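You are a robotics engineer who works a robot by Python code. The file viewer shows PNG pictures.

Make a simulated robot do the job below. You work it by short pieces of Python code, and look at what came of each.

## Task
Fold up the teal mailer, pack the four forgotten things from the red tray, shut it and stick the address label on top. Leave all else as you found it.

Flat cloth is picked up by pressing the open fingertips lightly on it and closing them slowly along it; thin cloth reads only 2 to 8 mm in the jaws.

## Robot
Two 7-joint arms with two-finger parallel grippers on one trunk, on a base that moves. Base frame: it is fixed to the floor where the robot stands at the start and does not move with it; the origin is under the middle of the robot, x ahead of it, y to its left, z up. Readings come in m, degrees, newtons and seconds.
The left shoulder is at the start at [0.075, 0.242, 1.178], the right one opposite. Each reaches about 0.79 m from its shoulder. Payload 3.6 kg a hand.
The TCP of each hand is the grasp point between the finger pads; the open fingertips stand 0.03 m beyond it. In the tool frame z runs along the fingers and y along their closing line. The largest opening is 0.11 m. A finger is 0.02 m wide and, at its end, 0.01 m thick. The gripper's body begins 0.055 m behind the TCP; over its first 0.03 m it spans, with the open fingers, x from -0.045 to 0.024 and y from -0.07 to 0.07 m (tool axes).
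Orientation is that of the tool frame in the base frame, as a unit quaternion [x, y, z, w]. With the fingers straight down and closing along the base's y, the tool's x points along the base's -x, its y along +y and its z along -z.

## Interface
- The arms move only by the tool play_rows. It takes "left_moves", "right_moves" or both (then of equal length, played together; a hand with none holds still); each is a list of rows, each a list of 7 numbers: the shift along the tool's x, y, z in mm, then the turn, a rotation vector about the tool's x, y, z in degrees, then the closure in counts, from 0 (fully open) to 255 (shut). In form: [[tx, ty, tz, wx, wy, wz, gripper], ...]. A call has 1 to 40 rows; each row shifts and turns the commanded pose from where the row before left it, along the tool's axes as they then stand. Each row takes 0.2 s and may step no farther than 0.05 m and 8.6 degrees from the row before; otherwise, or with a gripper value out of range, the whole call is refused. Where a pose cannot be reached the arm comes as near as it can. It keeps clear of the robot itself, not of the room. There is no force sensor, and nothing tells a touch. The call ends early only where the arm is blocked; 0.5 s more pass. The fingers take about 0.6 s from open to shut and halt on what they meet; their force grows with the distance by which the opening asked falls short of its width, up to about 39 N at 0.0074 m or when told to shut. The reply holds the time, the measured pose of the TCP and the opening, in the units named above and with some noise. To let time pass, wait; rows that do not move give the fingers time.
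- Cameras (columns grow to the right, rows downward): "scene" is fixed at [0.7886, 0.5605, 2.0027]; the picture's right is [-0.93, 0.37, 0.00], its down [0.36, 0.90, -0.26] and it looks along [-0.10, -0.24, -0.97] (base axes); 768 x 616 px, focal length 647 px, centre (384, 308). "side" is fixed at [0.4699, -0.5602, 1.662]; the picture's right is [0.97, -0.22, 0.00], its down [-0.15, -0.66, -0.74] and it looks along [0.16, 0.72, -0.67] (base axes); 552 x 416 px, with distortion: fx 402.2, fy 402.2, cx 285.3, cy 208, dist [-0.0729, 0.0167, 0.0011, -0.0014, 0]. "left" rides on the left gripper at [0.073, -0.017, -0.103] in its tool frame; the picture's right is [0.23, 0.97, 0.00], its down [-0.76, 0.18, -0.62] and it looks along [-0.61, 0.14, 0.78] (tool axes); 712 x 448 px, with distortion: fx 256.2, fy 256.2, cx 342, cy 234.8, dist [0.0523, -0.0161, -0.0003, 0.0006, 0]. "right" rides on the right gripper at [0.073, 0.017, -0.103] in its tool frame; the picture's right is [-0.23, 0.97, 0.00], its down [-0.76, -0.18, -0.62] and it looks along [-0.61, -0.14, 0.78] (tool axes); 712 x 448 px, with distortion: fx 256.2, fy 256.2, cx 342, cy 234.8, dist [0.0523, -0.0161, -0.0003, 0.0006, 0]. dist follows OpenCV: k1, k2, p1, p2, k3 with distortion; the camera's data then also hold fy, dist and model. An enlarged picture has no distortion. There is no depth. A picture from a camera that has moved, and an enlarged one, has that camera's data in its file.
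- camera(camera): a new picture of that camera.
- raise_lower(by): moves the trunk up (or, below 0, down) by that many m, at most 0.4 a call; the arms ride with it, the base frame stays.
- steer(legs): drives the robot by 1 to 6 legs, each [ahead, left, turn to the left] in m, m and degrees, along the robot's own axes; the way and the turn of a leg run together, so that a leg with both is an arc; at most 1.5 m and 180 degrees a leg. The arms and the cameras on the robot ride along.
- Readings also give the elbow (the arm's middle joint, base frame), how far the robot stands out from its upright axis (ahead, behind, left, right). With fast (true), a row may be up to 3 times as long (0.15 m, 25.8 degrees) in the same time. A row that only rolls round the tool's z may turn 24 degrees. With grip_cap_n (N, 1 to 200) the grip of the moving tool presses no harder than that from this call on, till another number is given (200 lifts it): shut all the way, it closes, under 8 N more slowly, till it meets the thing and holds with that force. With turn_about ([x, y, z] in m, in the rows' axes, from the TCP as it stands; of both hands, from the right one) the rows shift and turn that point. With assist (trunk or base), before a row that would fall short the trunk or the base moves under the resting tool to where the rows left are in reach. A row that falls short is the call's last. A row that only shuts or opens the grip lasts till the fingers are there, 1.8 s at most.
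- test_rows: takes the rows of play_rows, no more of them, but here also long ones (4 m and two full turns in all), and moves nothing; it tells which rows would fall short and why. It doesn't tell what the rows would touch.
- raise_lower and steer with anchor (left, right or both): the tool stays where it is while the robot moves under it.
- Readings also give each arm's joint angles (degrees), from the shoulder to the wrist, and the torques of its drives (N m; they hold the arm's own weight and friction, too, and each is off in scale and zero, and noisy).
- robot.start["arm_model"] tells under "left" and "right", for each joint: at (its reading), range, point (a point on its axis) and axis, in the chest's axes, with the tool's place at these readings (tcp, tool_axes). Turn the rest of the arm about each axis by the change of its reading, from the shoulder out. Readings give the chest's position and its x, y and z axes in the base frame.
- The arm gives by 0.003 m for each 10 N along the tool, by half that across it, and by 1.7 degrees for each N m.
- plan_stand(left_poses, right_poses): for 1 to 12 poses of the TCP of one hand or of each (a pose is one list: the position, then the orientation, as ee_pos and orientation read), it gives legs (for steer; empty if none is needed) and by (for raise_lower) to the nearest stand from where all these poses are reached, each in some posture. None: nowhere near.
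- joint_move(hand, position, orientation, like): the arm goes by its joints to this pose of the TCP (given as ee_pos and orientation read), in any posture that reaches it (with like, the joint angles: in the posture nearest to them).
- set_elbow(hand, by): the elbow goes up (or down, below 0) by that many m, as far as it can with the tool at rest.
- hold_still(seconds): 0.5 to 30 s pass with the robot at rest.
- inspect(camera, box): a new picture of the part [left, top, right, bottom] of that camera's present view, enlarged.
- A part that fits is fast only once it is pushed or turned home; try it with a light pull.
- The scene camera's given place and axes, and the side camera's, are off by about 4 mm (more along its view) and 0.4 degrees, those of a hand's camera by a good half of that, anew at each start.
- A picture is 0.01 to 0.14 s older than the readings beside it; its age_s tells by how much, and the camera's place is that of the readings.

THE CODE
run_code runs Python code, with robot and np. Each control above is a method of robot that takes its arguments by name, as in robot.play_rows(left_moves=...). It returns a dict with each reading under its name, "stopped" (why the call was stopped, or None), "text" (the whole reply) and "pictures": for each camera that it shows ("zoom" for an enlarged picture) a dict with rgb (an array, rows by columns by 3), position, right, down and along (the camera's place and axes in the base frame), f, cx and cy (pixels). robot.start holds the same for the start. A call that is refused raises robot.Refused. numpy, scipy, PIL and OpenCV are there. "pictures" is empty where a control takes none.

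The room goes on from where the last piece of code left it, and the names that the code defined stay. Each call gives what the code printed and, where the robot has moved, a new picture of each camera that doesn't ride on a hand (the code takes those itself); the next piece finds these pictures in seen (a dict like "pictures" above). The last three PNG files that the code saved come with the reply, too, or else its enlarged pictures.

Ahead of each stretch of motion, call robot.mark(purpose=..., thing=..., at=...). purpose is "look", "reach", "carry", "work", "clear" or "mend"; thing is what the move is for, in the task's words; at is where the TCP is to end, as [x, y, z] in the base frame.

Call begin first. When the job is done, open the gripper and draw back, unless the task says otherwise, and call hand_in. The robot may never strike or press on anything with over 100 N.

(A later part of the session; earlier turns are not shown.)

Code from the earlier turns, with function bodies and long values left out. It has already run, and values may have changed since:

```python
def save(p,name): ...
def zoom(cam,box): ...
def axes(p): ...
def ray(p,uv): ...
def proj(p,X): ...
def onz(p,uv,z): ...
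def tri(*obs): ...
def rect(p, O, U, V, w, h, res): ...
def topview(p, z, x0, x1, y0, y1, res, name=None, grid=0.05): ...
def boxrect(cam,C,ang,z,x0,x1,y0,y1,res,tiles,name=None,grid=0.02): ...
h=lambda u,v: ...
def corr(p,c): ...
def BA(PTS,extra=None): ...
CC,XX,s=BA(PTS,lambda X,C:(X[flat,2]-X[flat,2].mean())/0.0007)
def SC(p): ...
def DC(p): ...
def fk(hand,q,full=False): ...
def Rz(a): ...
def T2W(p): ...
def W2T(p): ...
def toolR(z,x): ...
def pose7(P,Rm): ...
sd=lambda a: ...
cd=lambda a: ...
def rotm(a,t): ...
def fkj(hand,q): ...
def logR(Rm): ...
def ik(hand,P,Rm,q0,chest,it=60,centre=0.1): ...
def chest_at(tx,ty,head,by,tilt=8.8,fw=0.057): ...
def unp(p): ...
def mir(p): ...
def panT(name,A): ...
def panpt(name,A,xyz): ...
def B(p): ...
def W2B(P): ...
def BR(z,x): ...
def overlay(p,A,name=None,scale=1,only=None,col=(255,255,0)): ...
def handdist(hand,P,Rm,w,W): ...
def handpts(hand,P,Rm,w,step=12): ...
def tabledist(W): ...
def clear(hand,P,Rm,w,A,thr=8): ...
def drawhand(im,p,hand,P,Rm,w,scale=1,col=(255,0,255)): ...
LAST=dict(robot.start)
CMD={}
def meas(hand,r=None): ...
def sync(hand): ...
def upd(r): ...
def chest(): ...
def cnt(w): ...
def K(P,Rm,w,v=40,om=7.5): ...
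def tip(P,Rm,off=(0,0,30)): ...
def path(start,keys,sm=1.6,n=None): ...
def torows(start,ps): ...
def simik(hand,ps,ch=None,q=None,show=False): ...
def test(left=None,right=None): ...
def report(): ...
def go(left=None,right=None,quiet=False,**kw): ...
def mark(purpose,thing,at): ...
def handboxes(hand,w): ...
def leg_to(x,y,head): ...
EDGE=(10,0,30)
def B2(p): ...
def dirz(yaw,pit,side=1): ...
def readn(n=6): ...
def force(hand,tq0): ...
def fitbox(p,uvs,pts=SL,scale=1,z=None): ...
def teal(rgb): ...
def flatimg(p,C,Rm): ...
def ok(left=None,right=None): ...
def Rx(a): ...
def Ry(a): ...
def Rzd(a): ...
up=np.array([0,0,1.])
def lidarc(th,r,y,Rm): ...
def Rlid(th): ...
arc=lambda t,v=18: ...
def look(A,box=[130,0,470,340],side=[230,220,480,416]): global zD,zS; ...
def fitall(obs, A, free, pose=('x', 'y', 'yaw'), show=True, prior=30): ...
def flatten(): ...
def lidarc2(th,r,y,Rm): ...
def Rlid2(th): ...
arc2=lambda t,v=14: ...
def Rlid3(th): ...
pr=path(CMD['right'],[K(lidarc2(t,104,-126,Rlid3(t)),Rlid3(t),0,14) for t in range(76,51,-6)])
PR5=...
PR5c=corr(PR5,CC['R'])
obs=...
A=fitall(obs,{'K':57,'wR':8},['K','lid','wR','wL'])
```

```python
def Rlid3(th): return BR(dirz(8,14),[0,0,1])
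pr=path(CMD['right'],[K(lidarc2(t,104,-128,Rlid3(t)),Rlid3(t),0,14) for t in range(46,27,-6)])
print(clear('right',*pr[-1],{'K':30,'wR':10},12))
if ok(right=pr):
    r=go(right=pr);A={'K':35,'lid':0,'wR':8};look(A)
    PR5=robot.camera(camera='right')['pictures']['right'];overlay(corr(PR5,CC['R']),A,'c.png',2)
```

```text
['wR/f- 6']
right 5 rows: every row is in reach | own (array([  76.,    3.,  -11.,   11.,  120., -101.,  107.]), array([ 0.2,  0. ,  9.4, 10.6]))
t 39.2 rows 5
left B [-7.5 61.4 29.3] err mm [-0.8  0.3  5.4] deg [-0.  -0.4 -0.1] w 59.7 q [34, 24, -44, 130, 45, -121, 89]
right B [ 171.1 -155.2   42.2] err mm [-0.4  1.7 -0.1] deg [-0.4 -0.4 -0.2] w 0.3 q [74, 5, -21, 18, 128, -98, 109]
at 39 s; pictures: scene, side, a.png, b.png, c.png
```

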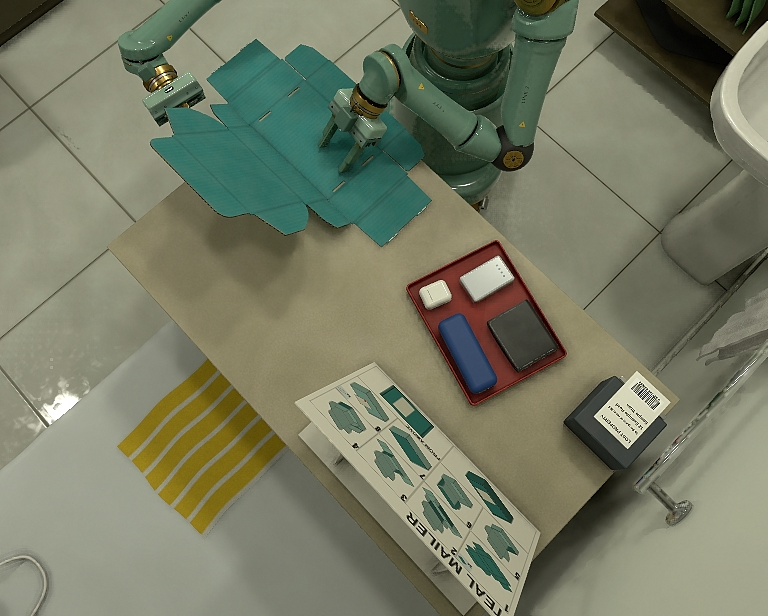

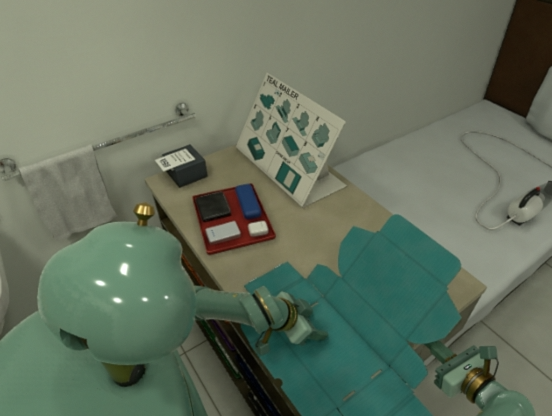

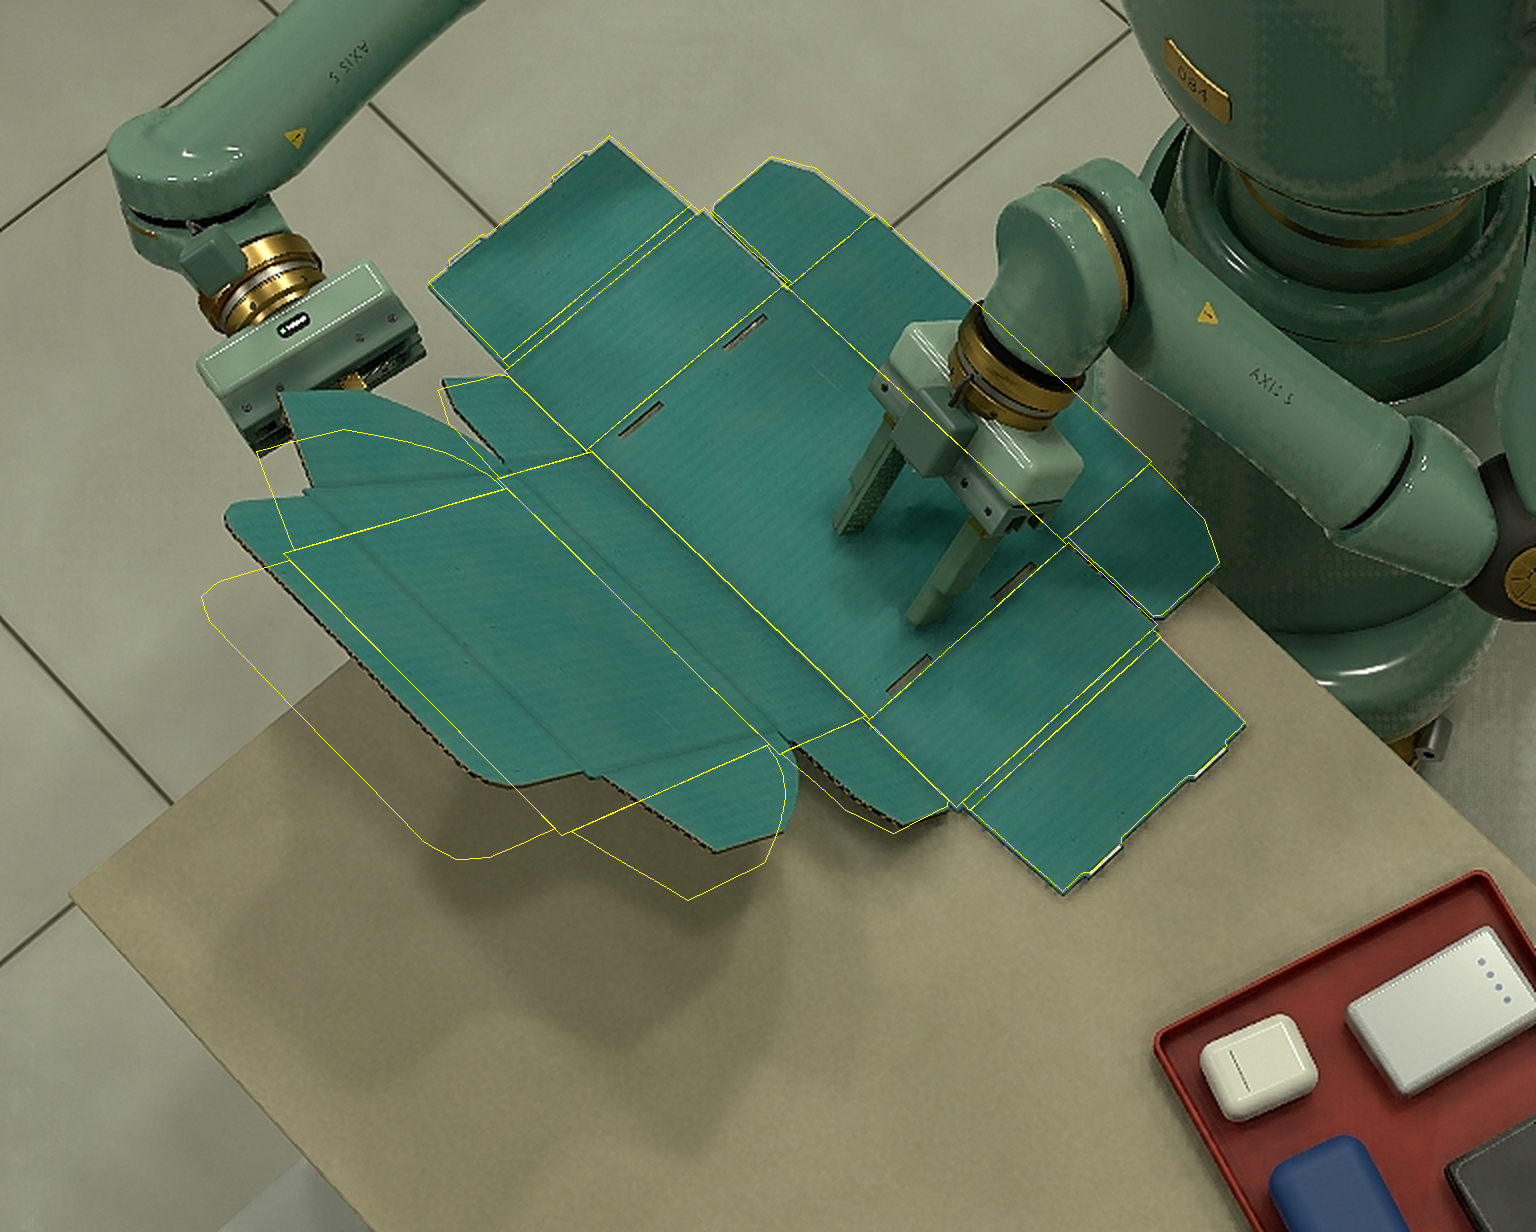

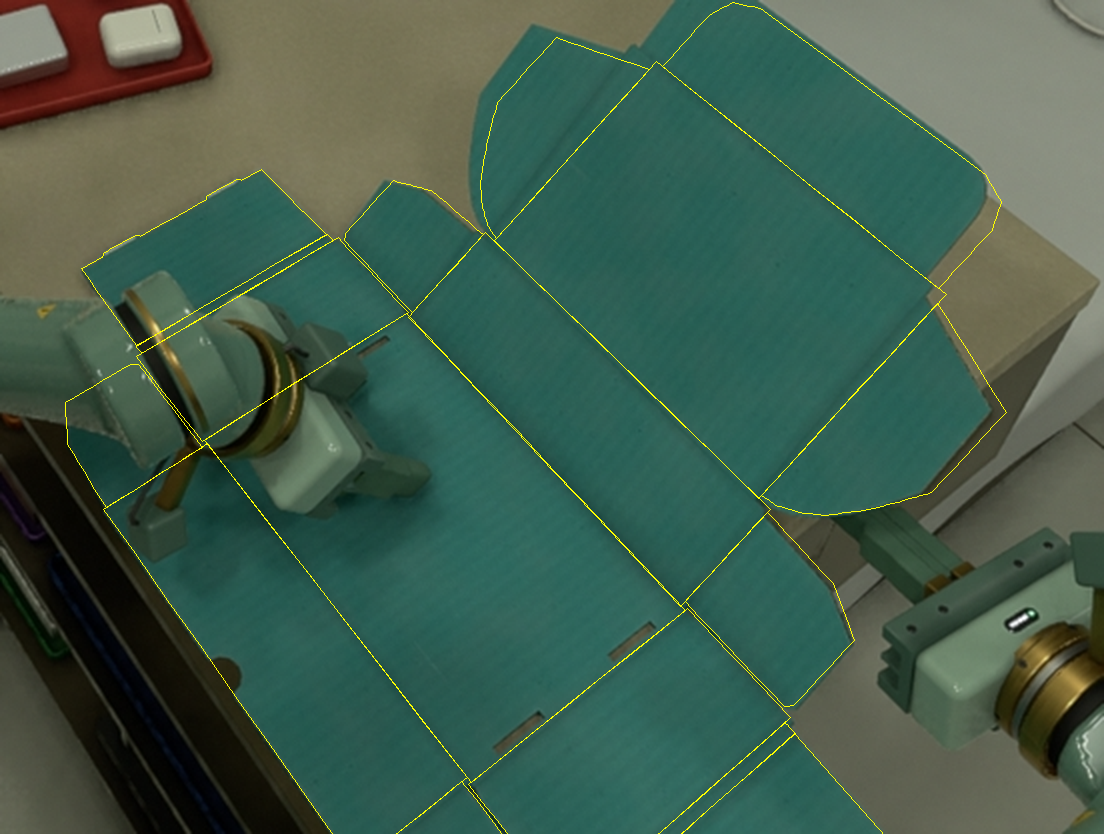

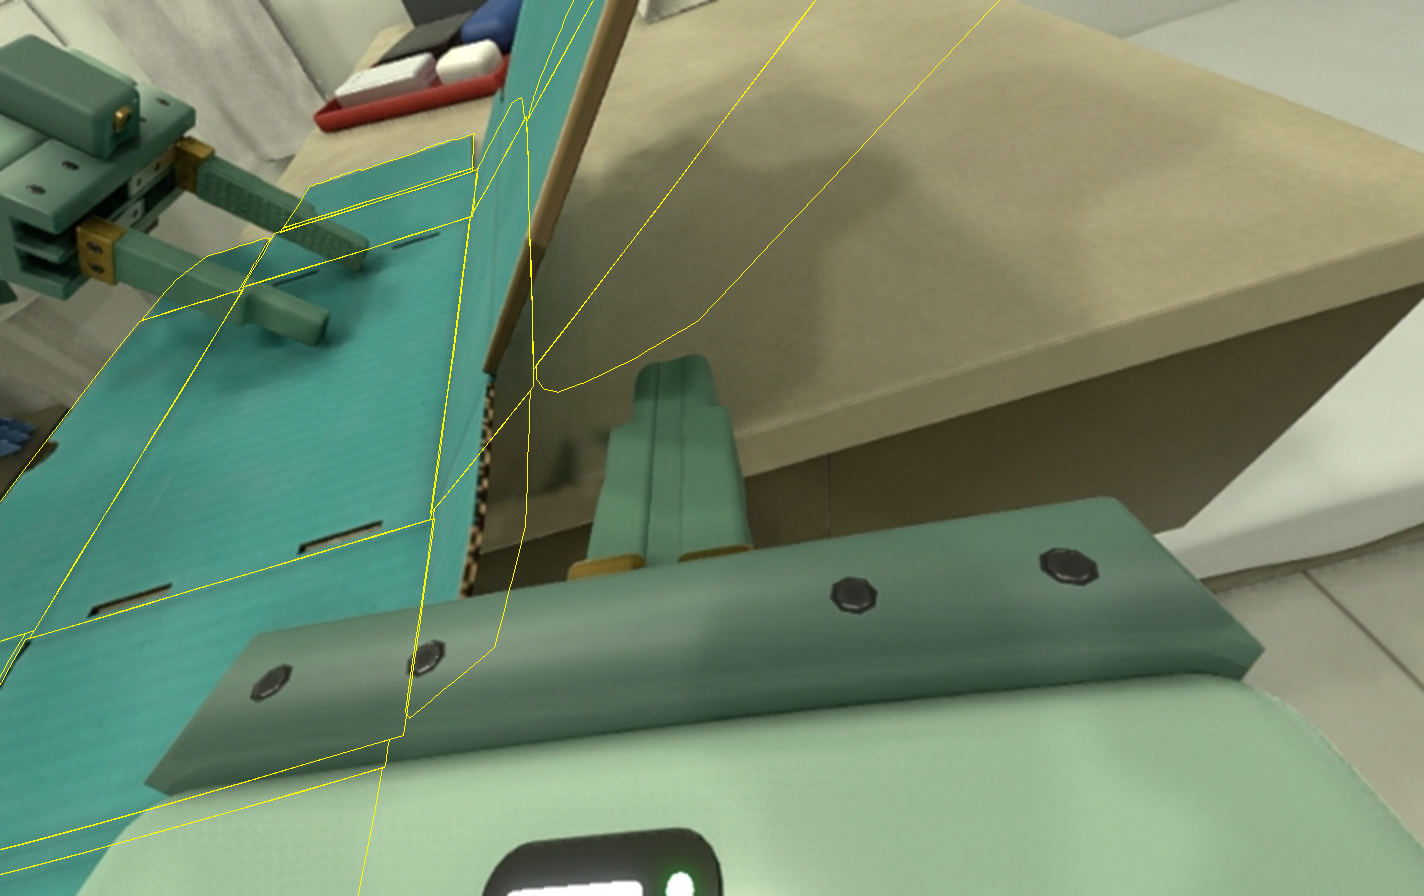

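```python
PR5c=corr(PR5,CC['R'])
obs=[(zS,2,'base',(-41,-112),(745,332)),(zS,2,'base',(-41,112),(1013,581)),(zS,2,'base',(41,112),(908,675)),(zS,2,'base',(41,-112),(641,420)),
(zD,2,'base',(-41,-112),(519,732)),(zD,2,'base',(41,-112),(632,641)),(zD,2,'base',(41,112),(373,347)),(zD,2,'wR',(269,-169),(989,407)),(zD,2,'wL',(269,169),(532,26)),(zD,2,'lid',(297.5,107),(632,45)),(zS,2,'lid',(297.5,107),(595,777)),(zS,2,'wL',(269,169),(716,850)),(zS,2,'wR',(269,-169),(281,392)),(zS,2,'lid',(297.5,-107),(305,490)),(zD,2,'eKL',(130,187),(386,181)),(zS,2,'eKL',(130,187),(901,825)),(zS,2,'eKR',(130,-187),(444,379)),(PR5c,2,'wR',(213,-169),(529,245)),(PR5c,2,'lid',(150,-107),(484,371)),(PR5c,2,'base',(41,-112),(340,536)),(PR5c,2,'base',(-41,-112),(131,598))]
A=fitall(obs,{'K':45,'wR':8},['K','lid','wR','wL'],pose=('x','y','z','yaw'))
print(LAST['right_joint torques'])
```

```text
pose {'x': 0.3, 'y': 0.1, 'z': -1.8, 'yaw': 0.0} {'K': 46.9, 'wR': 10.3, 'lid': -1.4, 'wL': 0.2} T [0.121  0.1119 0.8012] yaw 22.8 
res [[1.0, -2.0], [1.0, -2.0], [0.0, -2.0], [0.0, -1.0], [-3.0, -0.0], [-1.0, -1.0], [-5.0, 3.0], [-0.0, 2.0], [1.0, -2.0], [1.0, 1.0], [-4.0, -1.0], [-0.0, -0.0], [-2.0, -0.0], [1.0, 0.0], [-1.0, -2.0], [1.0, -5.0], [0.0, -3.0], [-1.0, 1.0], [7.0, -21.0], [5.0, -0.0], [3.0, 0.0]]
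[17.7, 0.77, 2.66, 5.86, 1.07, 0.13, 0.17]
at 39 s; pictures: none, as the robot has not moved
```

```python
flatten()
Lh=BR([0,-sd(15),-cd(15)],[0,1,0])
Pl,Rl_,w=CMD['left']
pl=path(CMD['left'],[K(Pl+0.03*up,Rl_,60,15),K(tip(B([-5,232,16]),Lh,EDGE),Lh,90,30),K(tip(B([-5,232,-4.5]),Lh,EDGE),Lh,90,7)])
for i,p in enumerate(pl):
    c=clear('left',*p,A,15)
    if c:print(i,c)
for k in (90,130,160,175): print(k,clear('left',*pl[-1],{'K':k,'F':k},25))
if ok(left=pl):
    mark('reach','teal mailer left flap',pl[-1][0])
    r=go(pl);look(A)
```

```text
0 ['base/f- -0', 'table 1']
1 ['base/f- 12', 'table 14']
9 ['oL/f- 15']
10 ['oL/f- 15']
11 ['oL/f- 15']
13 ['iL/f- 15']
14 ['iL/f- 11', 'table 13']
15 ['iL/f+ 4', 'table 6']
16 ['iL/f- -2', 'table -0']
17 ['iL/f- -2', 'table -2']
90 ['oL/f- 23', 'sL/f- 17', 'iL/f- -2', 'table -2']
130 ['oL/f- 23', 'sL/f- 17', 'iL/f- -2', 'table -2']
160 ['oL/f- 23', 'sL/f- 17', 'iL/f- -2', 'table -2']
175 ['oL/f- 23', 'sL/f- 17', 'iL/f- -2', 'table -2']
left 18 rows: every row is in reach | own (array([  56.,   61.,  -48.,  110.,  113., -102.,  -14.]), array([ 0. ,  0. , 11.3, 10.3]))
t 42.9 rows 18
left B [ -5.7 230.8  30.9] err mm [-0.7  0.7  3.8] deg [-0.2 -0.  -0. ] w 89.9 q [44, 54, -30, 110, 114, -118, -8]
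right B [ 170.5 -155.3   42. ] err mm [-0.6  1.6 -0.3] deg [-0.3 -0.3 -0.1] w 0.3 q [74, 5, -21, 19, 128, -98, 110]
at 43 s; pictures: scene, side, a.png, b.png
```

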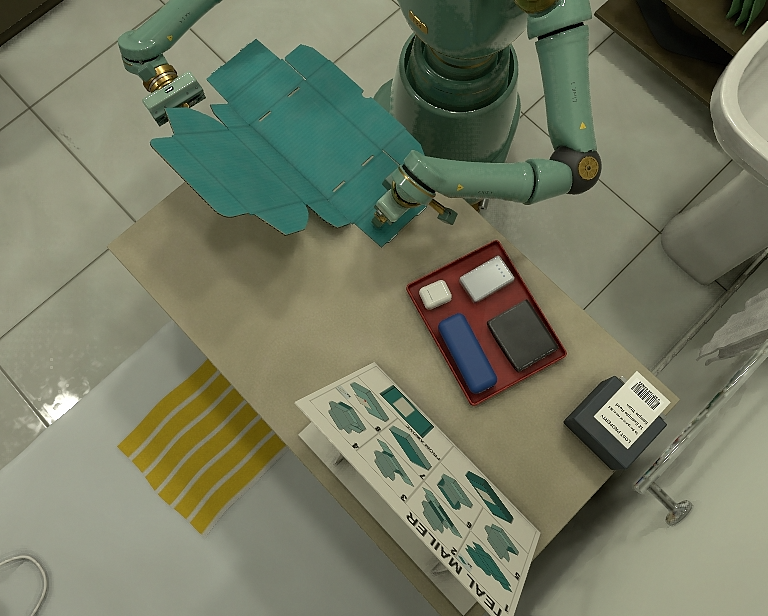

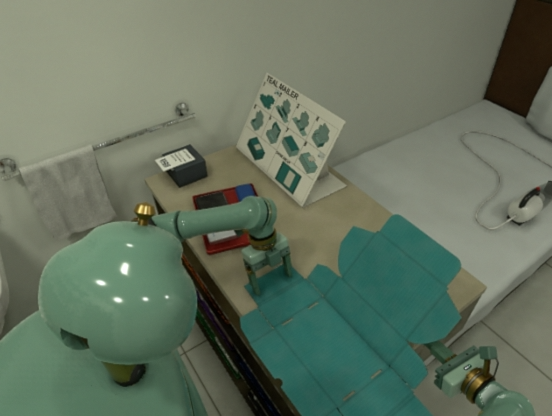

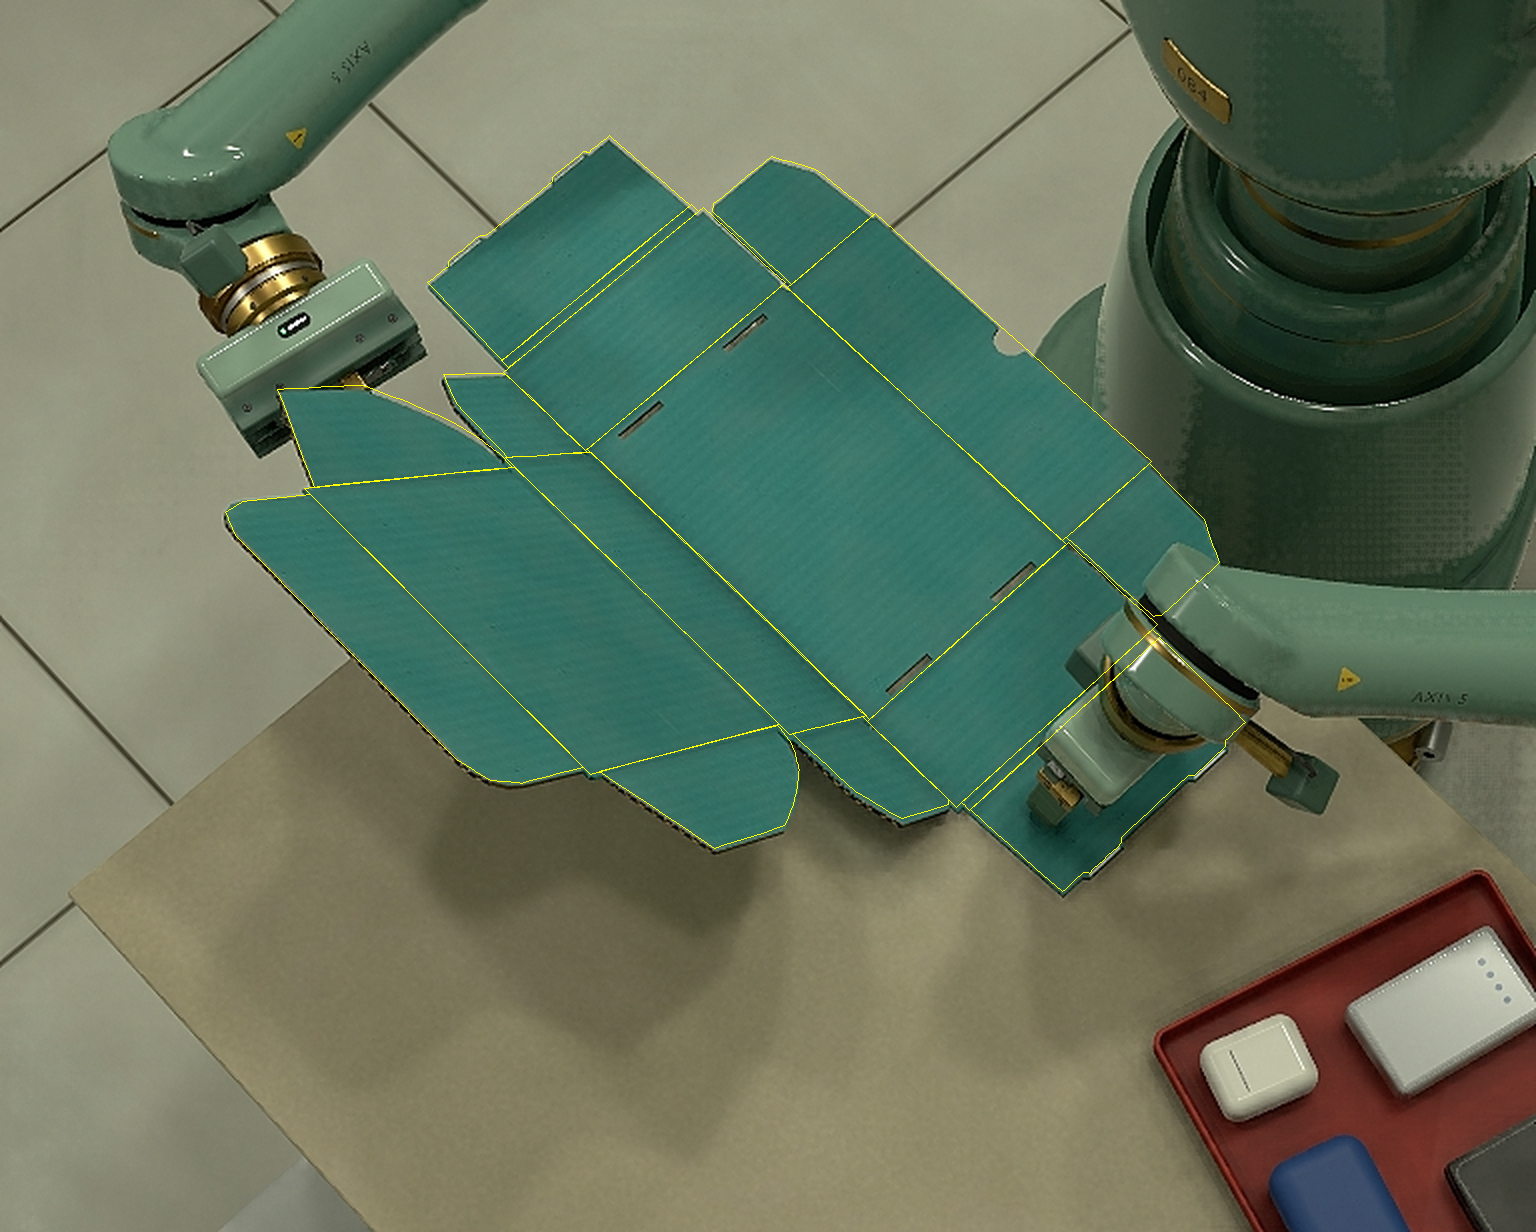

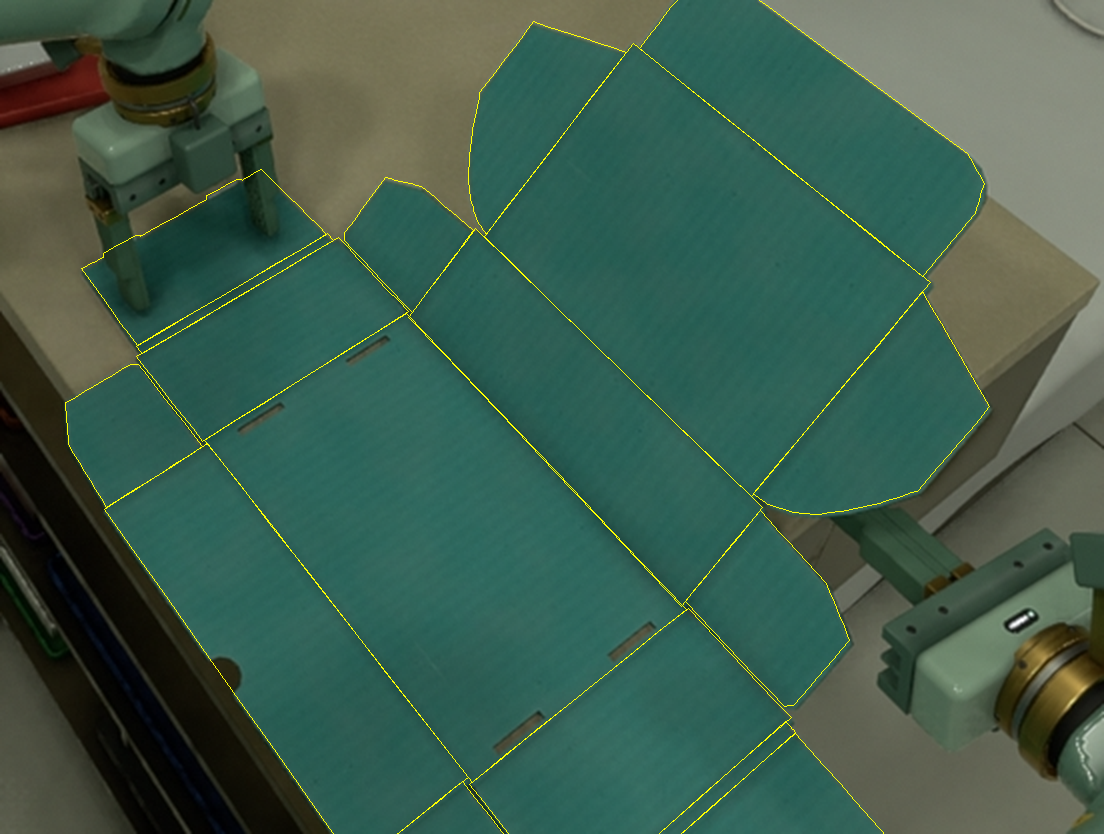

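```python
sync('right')
def Rlid4(th): return BR(dirz(np.interp(th,[36,60,100,150],[10,4,-6,0]),np.interp(th,[36,100,160],[12,12,26])),[0,0,1])
arc4=lambda t,v=20:K(lidarc2(t,102,-101,Rlid4(t)),Rlid4(t),0,v)
pr=path(CMD['right'],[arc4(38)]+[arc4(t) for t in range(46,151,8)]+[arc4(158,12),arc4(166,10)])
for i,p in enumerate(pr): 
    t_=W2B(p[0]+p[1][:,2]*0.03);th=max(47,np.degrees(np.arctan2(t_[2],t_[0]-76.5))+8)
    print(i,t_.round(),round(th),clear('right',*p,{'K':th,'wR':10},8))
if ok(right=pr):
    mark('work','teal mailer back wall',pr[-1][0])
    r=go(right=pr+[pr[-1]]*3);A={'K':165,'lid':0,'wR':10};look(A)
    print(LAST['right_joint torques'])
```

```text
0 [ 173. -121.   38.] 47 []
1 [ 168. -108.   47.] 47 ['eKR/body 4']
2 [ 159. -101.   61.] 47 ['lid/f- 4', 'wR/r- -3']
3 [ 146. -101.   76.] 55 ['lid/f- 0', 'wR/r- -5']
4 [ 129. -101.   88.] 67 ['lid/f- 1', 'wR/r- -2']
5 [ 111. -101.   96.] 79 ['lid/f- 3', 'wR/r- 1']
6 [  90. -101.  101.] 90 ['lid/f- 5', 'wR/r- 5']
7 [  70. -101.  102.] 102 ['lid/f- 4', 'wR/f- 4']
8 [  51. -101.   99.] 112 ['lid/f- 3', 'wR/f- 3']
9 [  33. -101.   93.] 123 ['lid/f- 3', 'wR/f- 3']
10 [  16. -101.   83.] 134 ['lid/f- 3', 'wR/f- 3']
11 [   2. -101.   70.] 145 ['lid/f- 3', 'wR/f- 3']
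12 [  -8. -101.   58.] 153 ['lid/f- 4', 'wR/f- 4']
13 [ -14. -101.   49.] 160 ['lid/f- 4', 'wR/f- 4']
14 [ -18. -101.   41.] 165 ['lid/f- 5', 'wR/f- 5']
15 [ -19. -101.   38.] 166 ['lid/f- 5', 'wR/f- 5']
right 16 rows: every row is in reach | own (array([ 46.,  35., -42., 100., 122., -76., 141.]), array([ 0. ,  0. , 24. ,  9.7]))
t 47.0 rows 19
left B [ -5.3 229.4  31.2] err mm [-0.3 -0.7  4.1] deg [-0.2  0.  -0.3] w 90.3 q [44, 54, -30, 110, 115, -118, -9]
right B [ -16.5 -129.9   61.7] err mm [ 2.7 -1.9 10.6] deg [ 1.7 -0.8 -0.7] w 0.3 q [39, 26, -27, 101, 120, -90, 147]
[0.67, 9.21, -4.98, -0.56, -3.13, -4.12, 0.2]
at 48 s; pictures: scene, side, a.png, b.png
```

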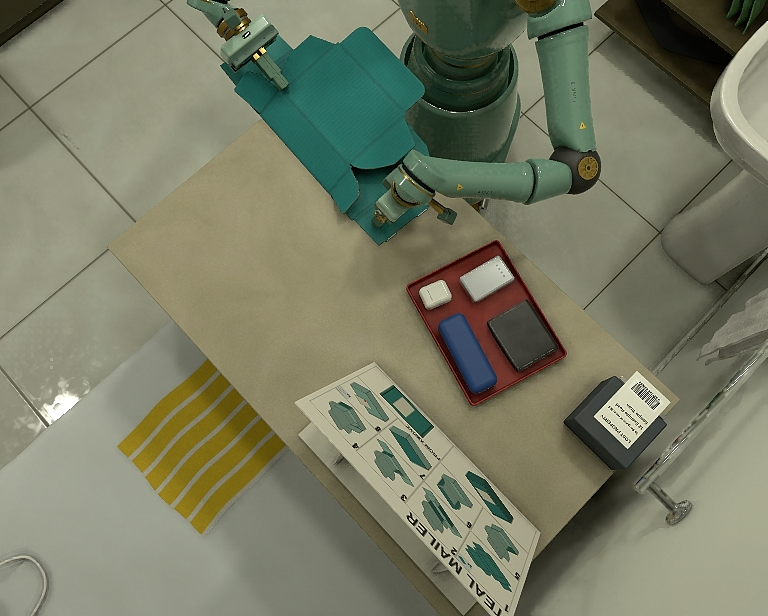

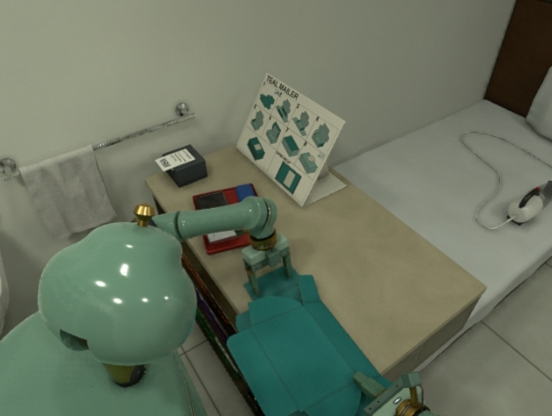

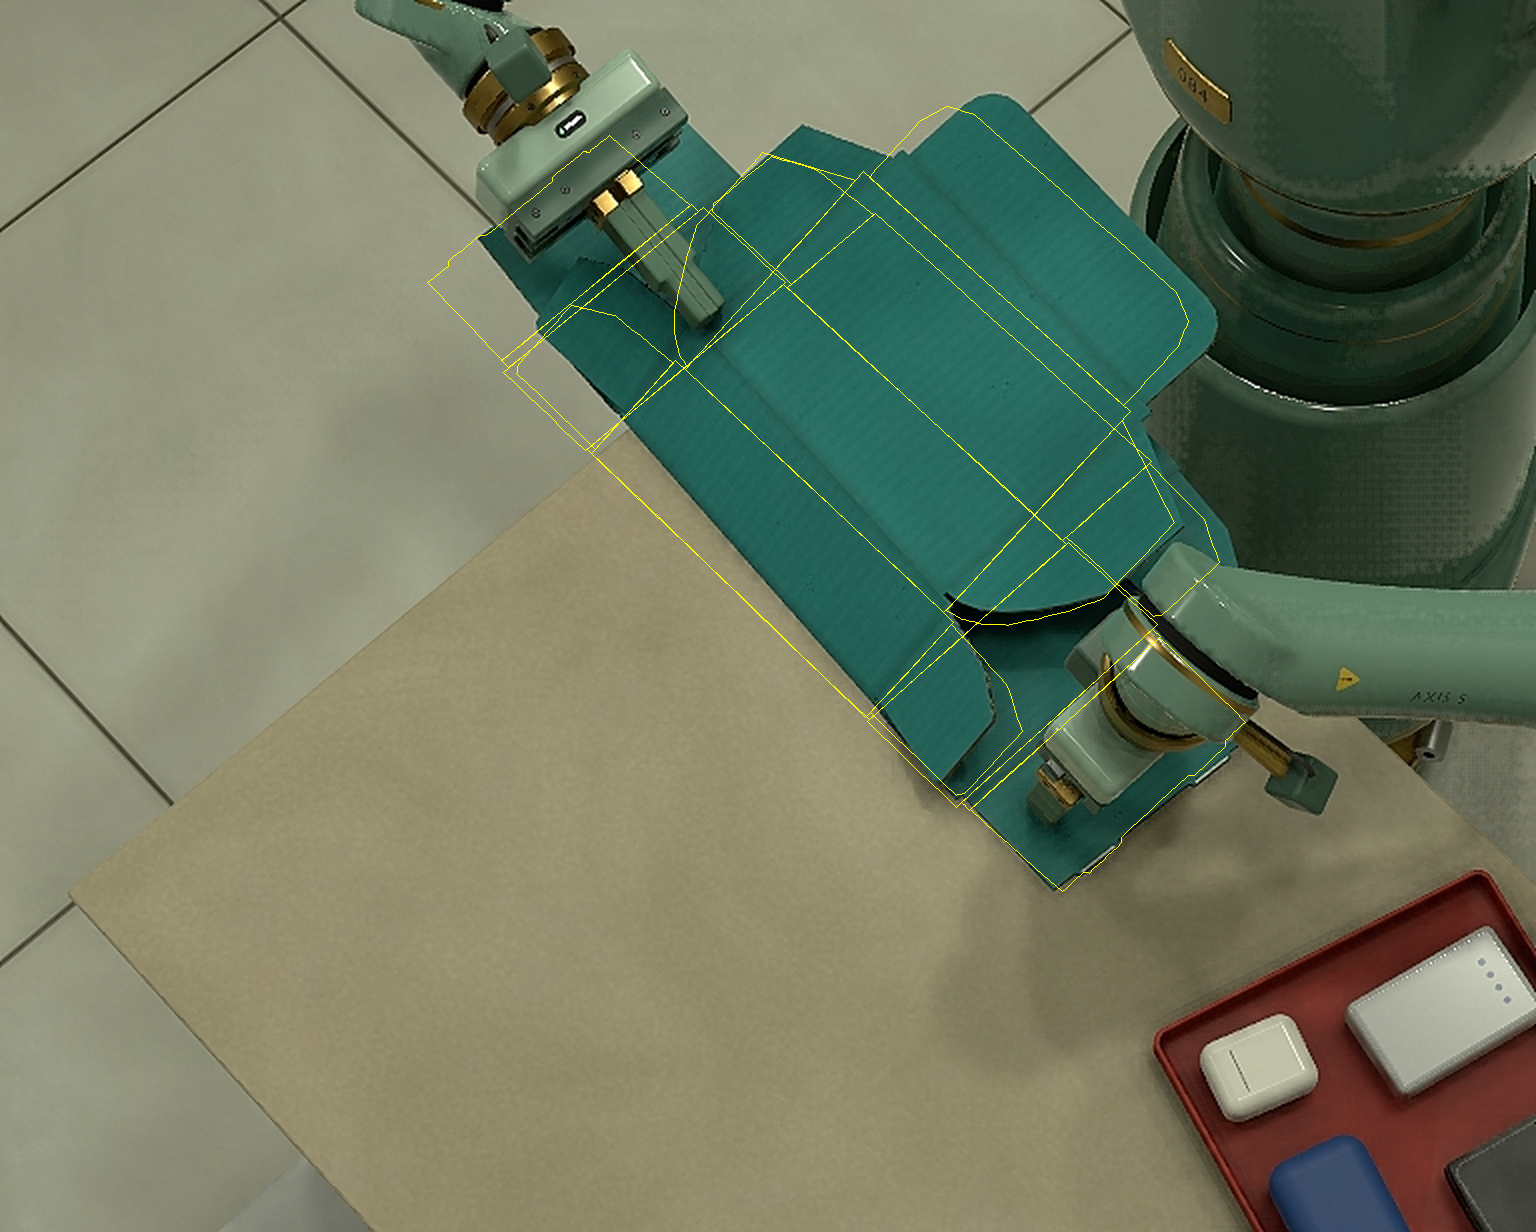

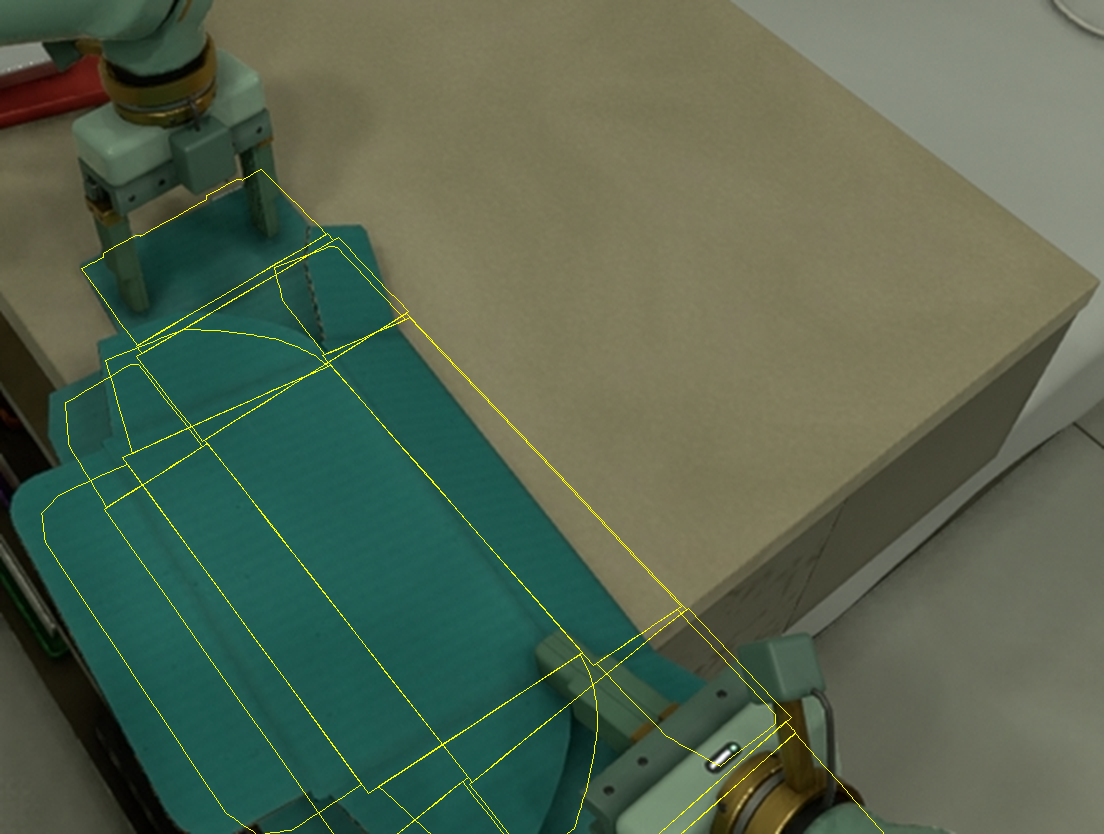

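```python
PR6=corr(robot.camera(camera='right')['pictures']['right'],CC['R']);PL6=corr(robot.camera(camera='left')['pictures']['left'],CC['L'])
obs=[(zS,2,'wR',(269,-169,-2.5),(803,126)),(zS,2,'lid',(297.5,-107,-2.5),(897,152)),(zS,2,'lid',(297.5,107,-2.5),(1148,412)),(zS,2,'wL',(269,169,-2.5),(1181,526)),(zS,2,'lid',(150,107,-2.5),(946,593)),(zS,2,'eKL',(130,187,-2.5),(993,716)),(zS,2,'eKL',(84,187,-2.5),(948,778)),(zS,2,'eKR',(130,-187,-2.5),(579,259)),(zS,2,'iR',(71,-265.5),(478,237)),(zS,2,'oR',(78,-189.5),(536,324)),
(zD,2,'eKL',(84,187,-2.5),(361,225)),(zD,2,'eKL',(130,187,-2.5),(309,225)),(zD,2,'lid',(297.5,107,-2.5),(108,440)),(zD,2,'K',(148,115,-2.5),(323,343)),(zD,2,'K',(76.5,115,-2.5),(386,303)),(zD,2,'eFL',(-130,187),(50,395)),(zD,2,'K',(76.5,-115,-2.5),(652,648))]
A=fitall(obs,{'K':150,'wR':10,'lid':10},['K','lid','wR'],pose=('x','y','z','yaw','roll','pitch'))
overlay(zS,A,'a.png',2);overlay(PR6,A,'b.png',2);overlay(PL6,A,'c.png',2)
```

```text
pose {'x': -13.2, 'y': -5.1, 'z': -1.2, 'yaw': -5.5, 'roll': 1.8, 'pitch': -6.7} {'K': 146.6, 'wR': 5.5, 'lid': 18.8} T [0.1068 0.1122 0.8018] yaw 17.1 
res [[1.0, -0.0], [9.0, 6.0], [-1.0, 0.0], [-1.0, -2.0], [-7.0, -8.0], [12.0, -0.0], [-0.0, -1.0], [21.0, -1.0], [-3.0, -0.0], [3.0, 4.0], [-18.0, 9.0], [-19.0, 15.0], [-0.0, -4.0], [7.0, -13.0], [29.0, 13.0], [14.0, -1.0], [8.0, -10.0]]
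at 50 s; pictures: a.png, b.png, c.png
```

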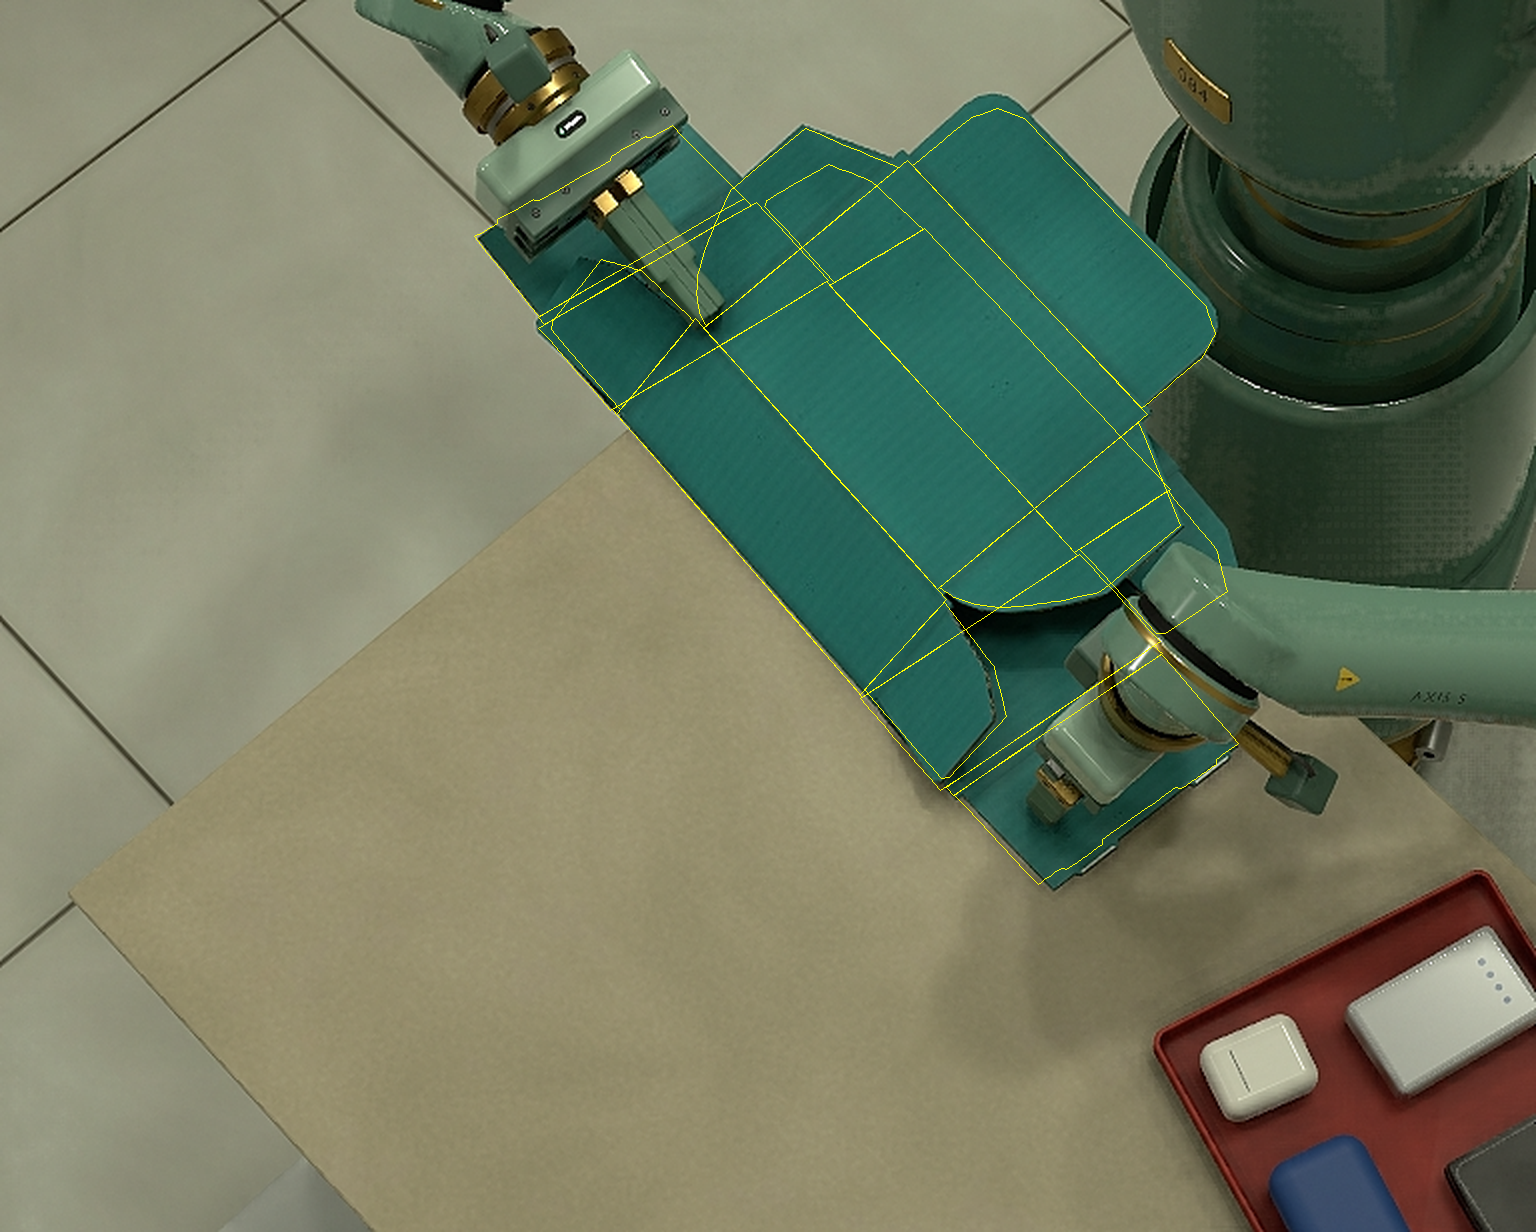

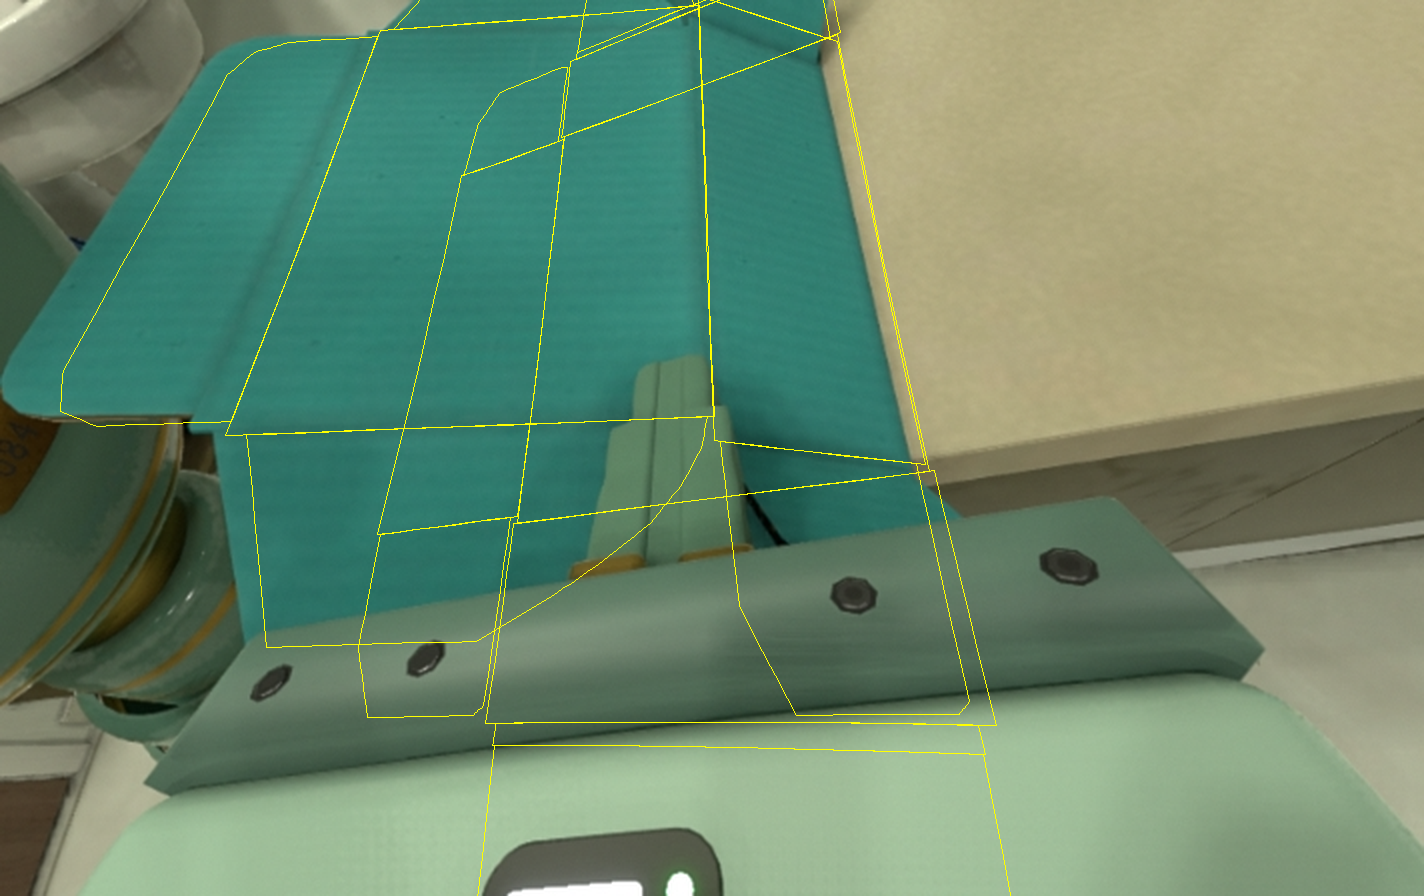

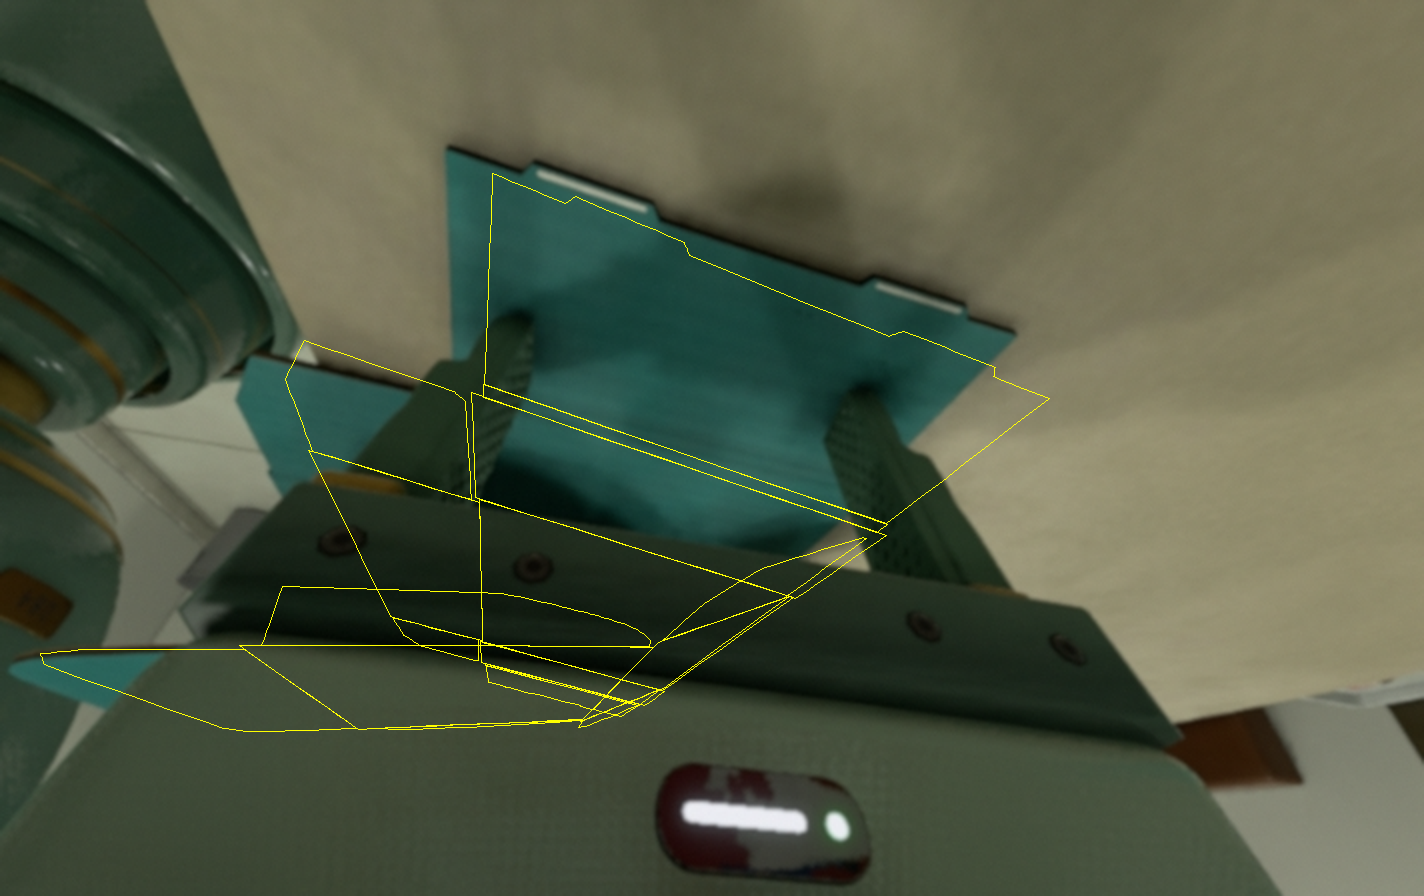

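```python
flatten()
A=fitall(obs,{'K':145,'wR':10,'lid':20},['K','lid','wR','eKL','eKR'])
P,Rm=meas('right');print('tip',W2B(P+Rm[:,2]*0.03))
arc5=lambda t,r_=92,y=-103,v=16:K(lidarc2(t,r_,y,Rlid4(t)),Rlid4(t),0,v)
pr=path(CMD['right'],[K(P+0.004*up,Rm,0,10)]+[arc5(t) for t in range(146,63,-8)])
for i,p in enumerate(pr): print(i,W2B(p[0]+p[1][:,2]*0.03).round())
if ok(right=pr):
    mark('clear','teal mailer back wall',pr[-1][0])
    r=go(right=pr);A={'K':70,'lid':10,'wR':10};look(A)
    PR5=corr(robot.camera(camera='right')['pictures']['right'],CC['R']);overlay(PR5,A,'c.png',2)
```

```text
pose {'x': -4.2, 'y': -1.0, 'yaw': 1.2} {'K': 147.2, 'wR': 10.9, 'lid': 23.4, 'eKL': -18.5, 'eKR': -16.5} T [0.1025 0.113  0.803 ] yaw 18.3 
res [[-1.0, 1.0], [5.0, 1.0], [1.0, -0.0], [3.0, -1.0], [-1.0, -3.0], [-3.0, -2.0], [-12.0, -2.0], [-0.0, -3.0], [-3.0, 1.0], [6.0, 8.0], [-8.0, 1.0], [-6.0, 2.0], [-3.0, -2.0], [2.0, -9.0], [18.0, 25.0], [1.0, -2.0], [1.0, -8.0]]
tip [  10.5101 -103.1856   49.3728]
0 [   8. -102.   41.]
1 [   9. -103.   50.]
2 [  12. -103.   63.]
3 [  20. -103.   74.]
4 [  34. -103.   82.]
5 [  48. -103.   88.]
6 [  62. -103.   92.]
7 [  78. -103.   92.]
8 [  94. -103.   91.]
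9 [ 110. -103.   86.]
10 [ 123. -103.   80.]
11 [ 128. -103.   78.]
right 12 rows: every row is in reach | own (array([ 54.,  20., -30.,  70., 132., -84., 130.]), array([ 0. ,  0. , 25.7,  5.9]))
t 54.9 rows 12
left B [ -4.6 228.5  31.3] err mm [-0.2 -0.8  4.2] deg [-0.2  0.1 -0.2] w 90.3 q [44, 54, -30, 111, 115, -118, -8]
right B [ 127.6 -133.3   83.5] err mm [ 0.8 -1.  -0.5] deg [ 0.4  0.  -0.1] w 0.3 q [52, 16, -22, 70, 127, -91, 133]
at 55 s; pictures: scene, side, a.png, b.png, c.png
```

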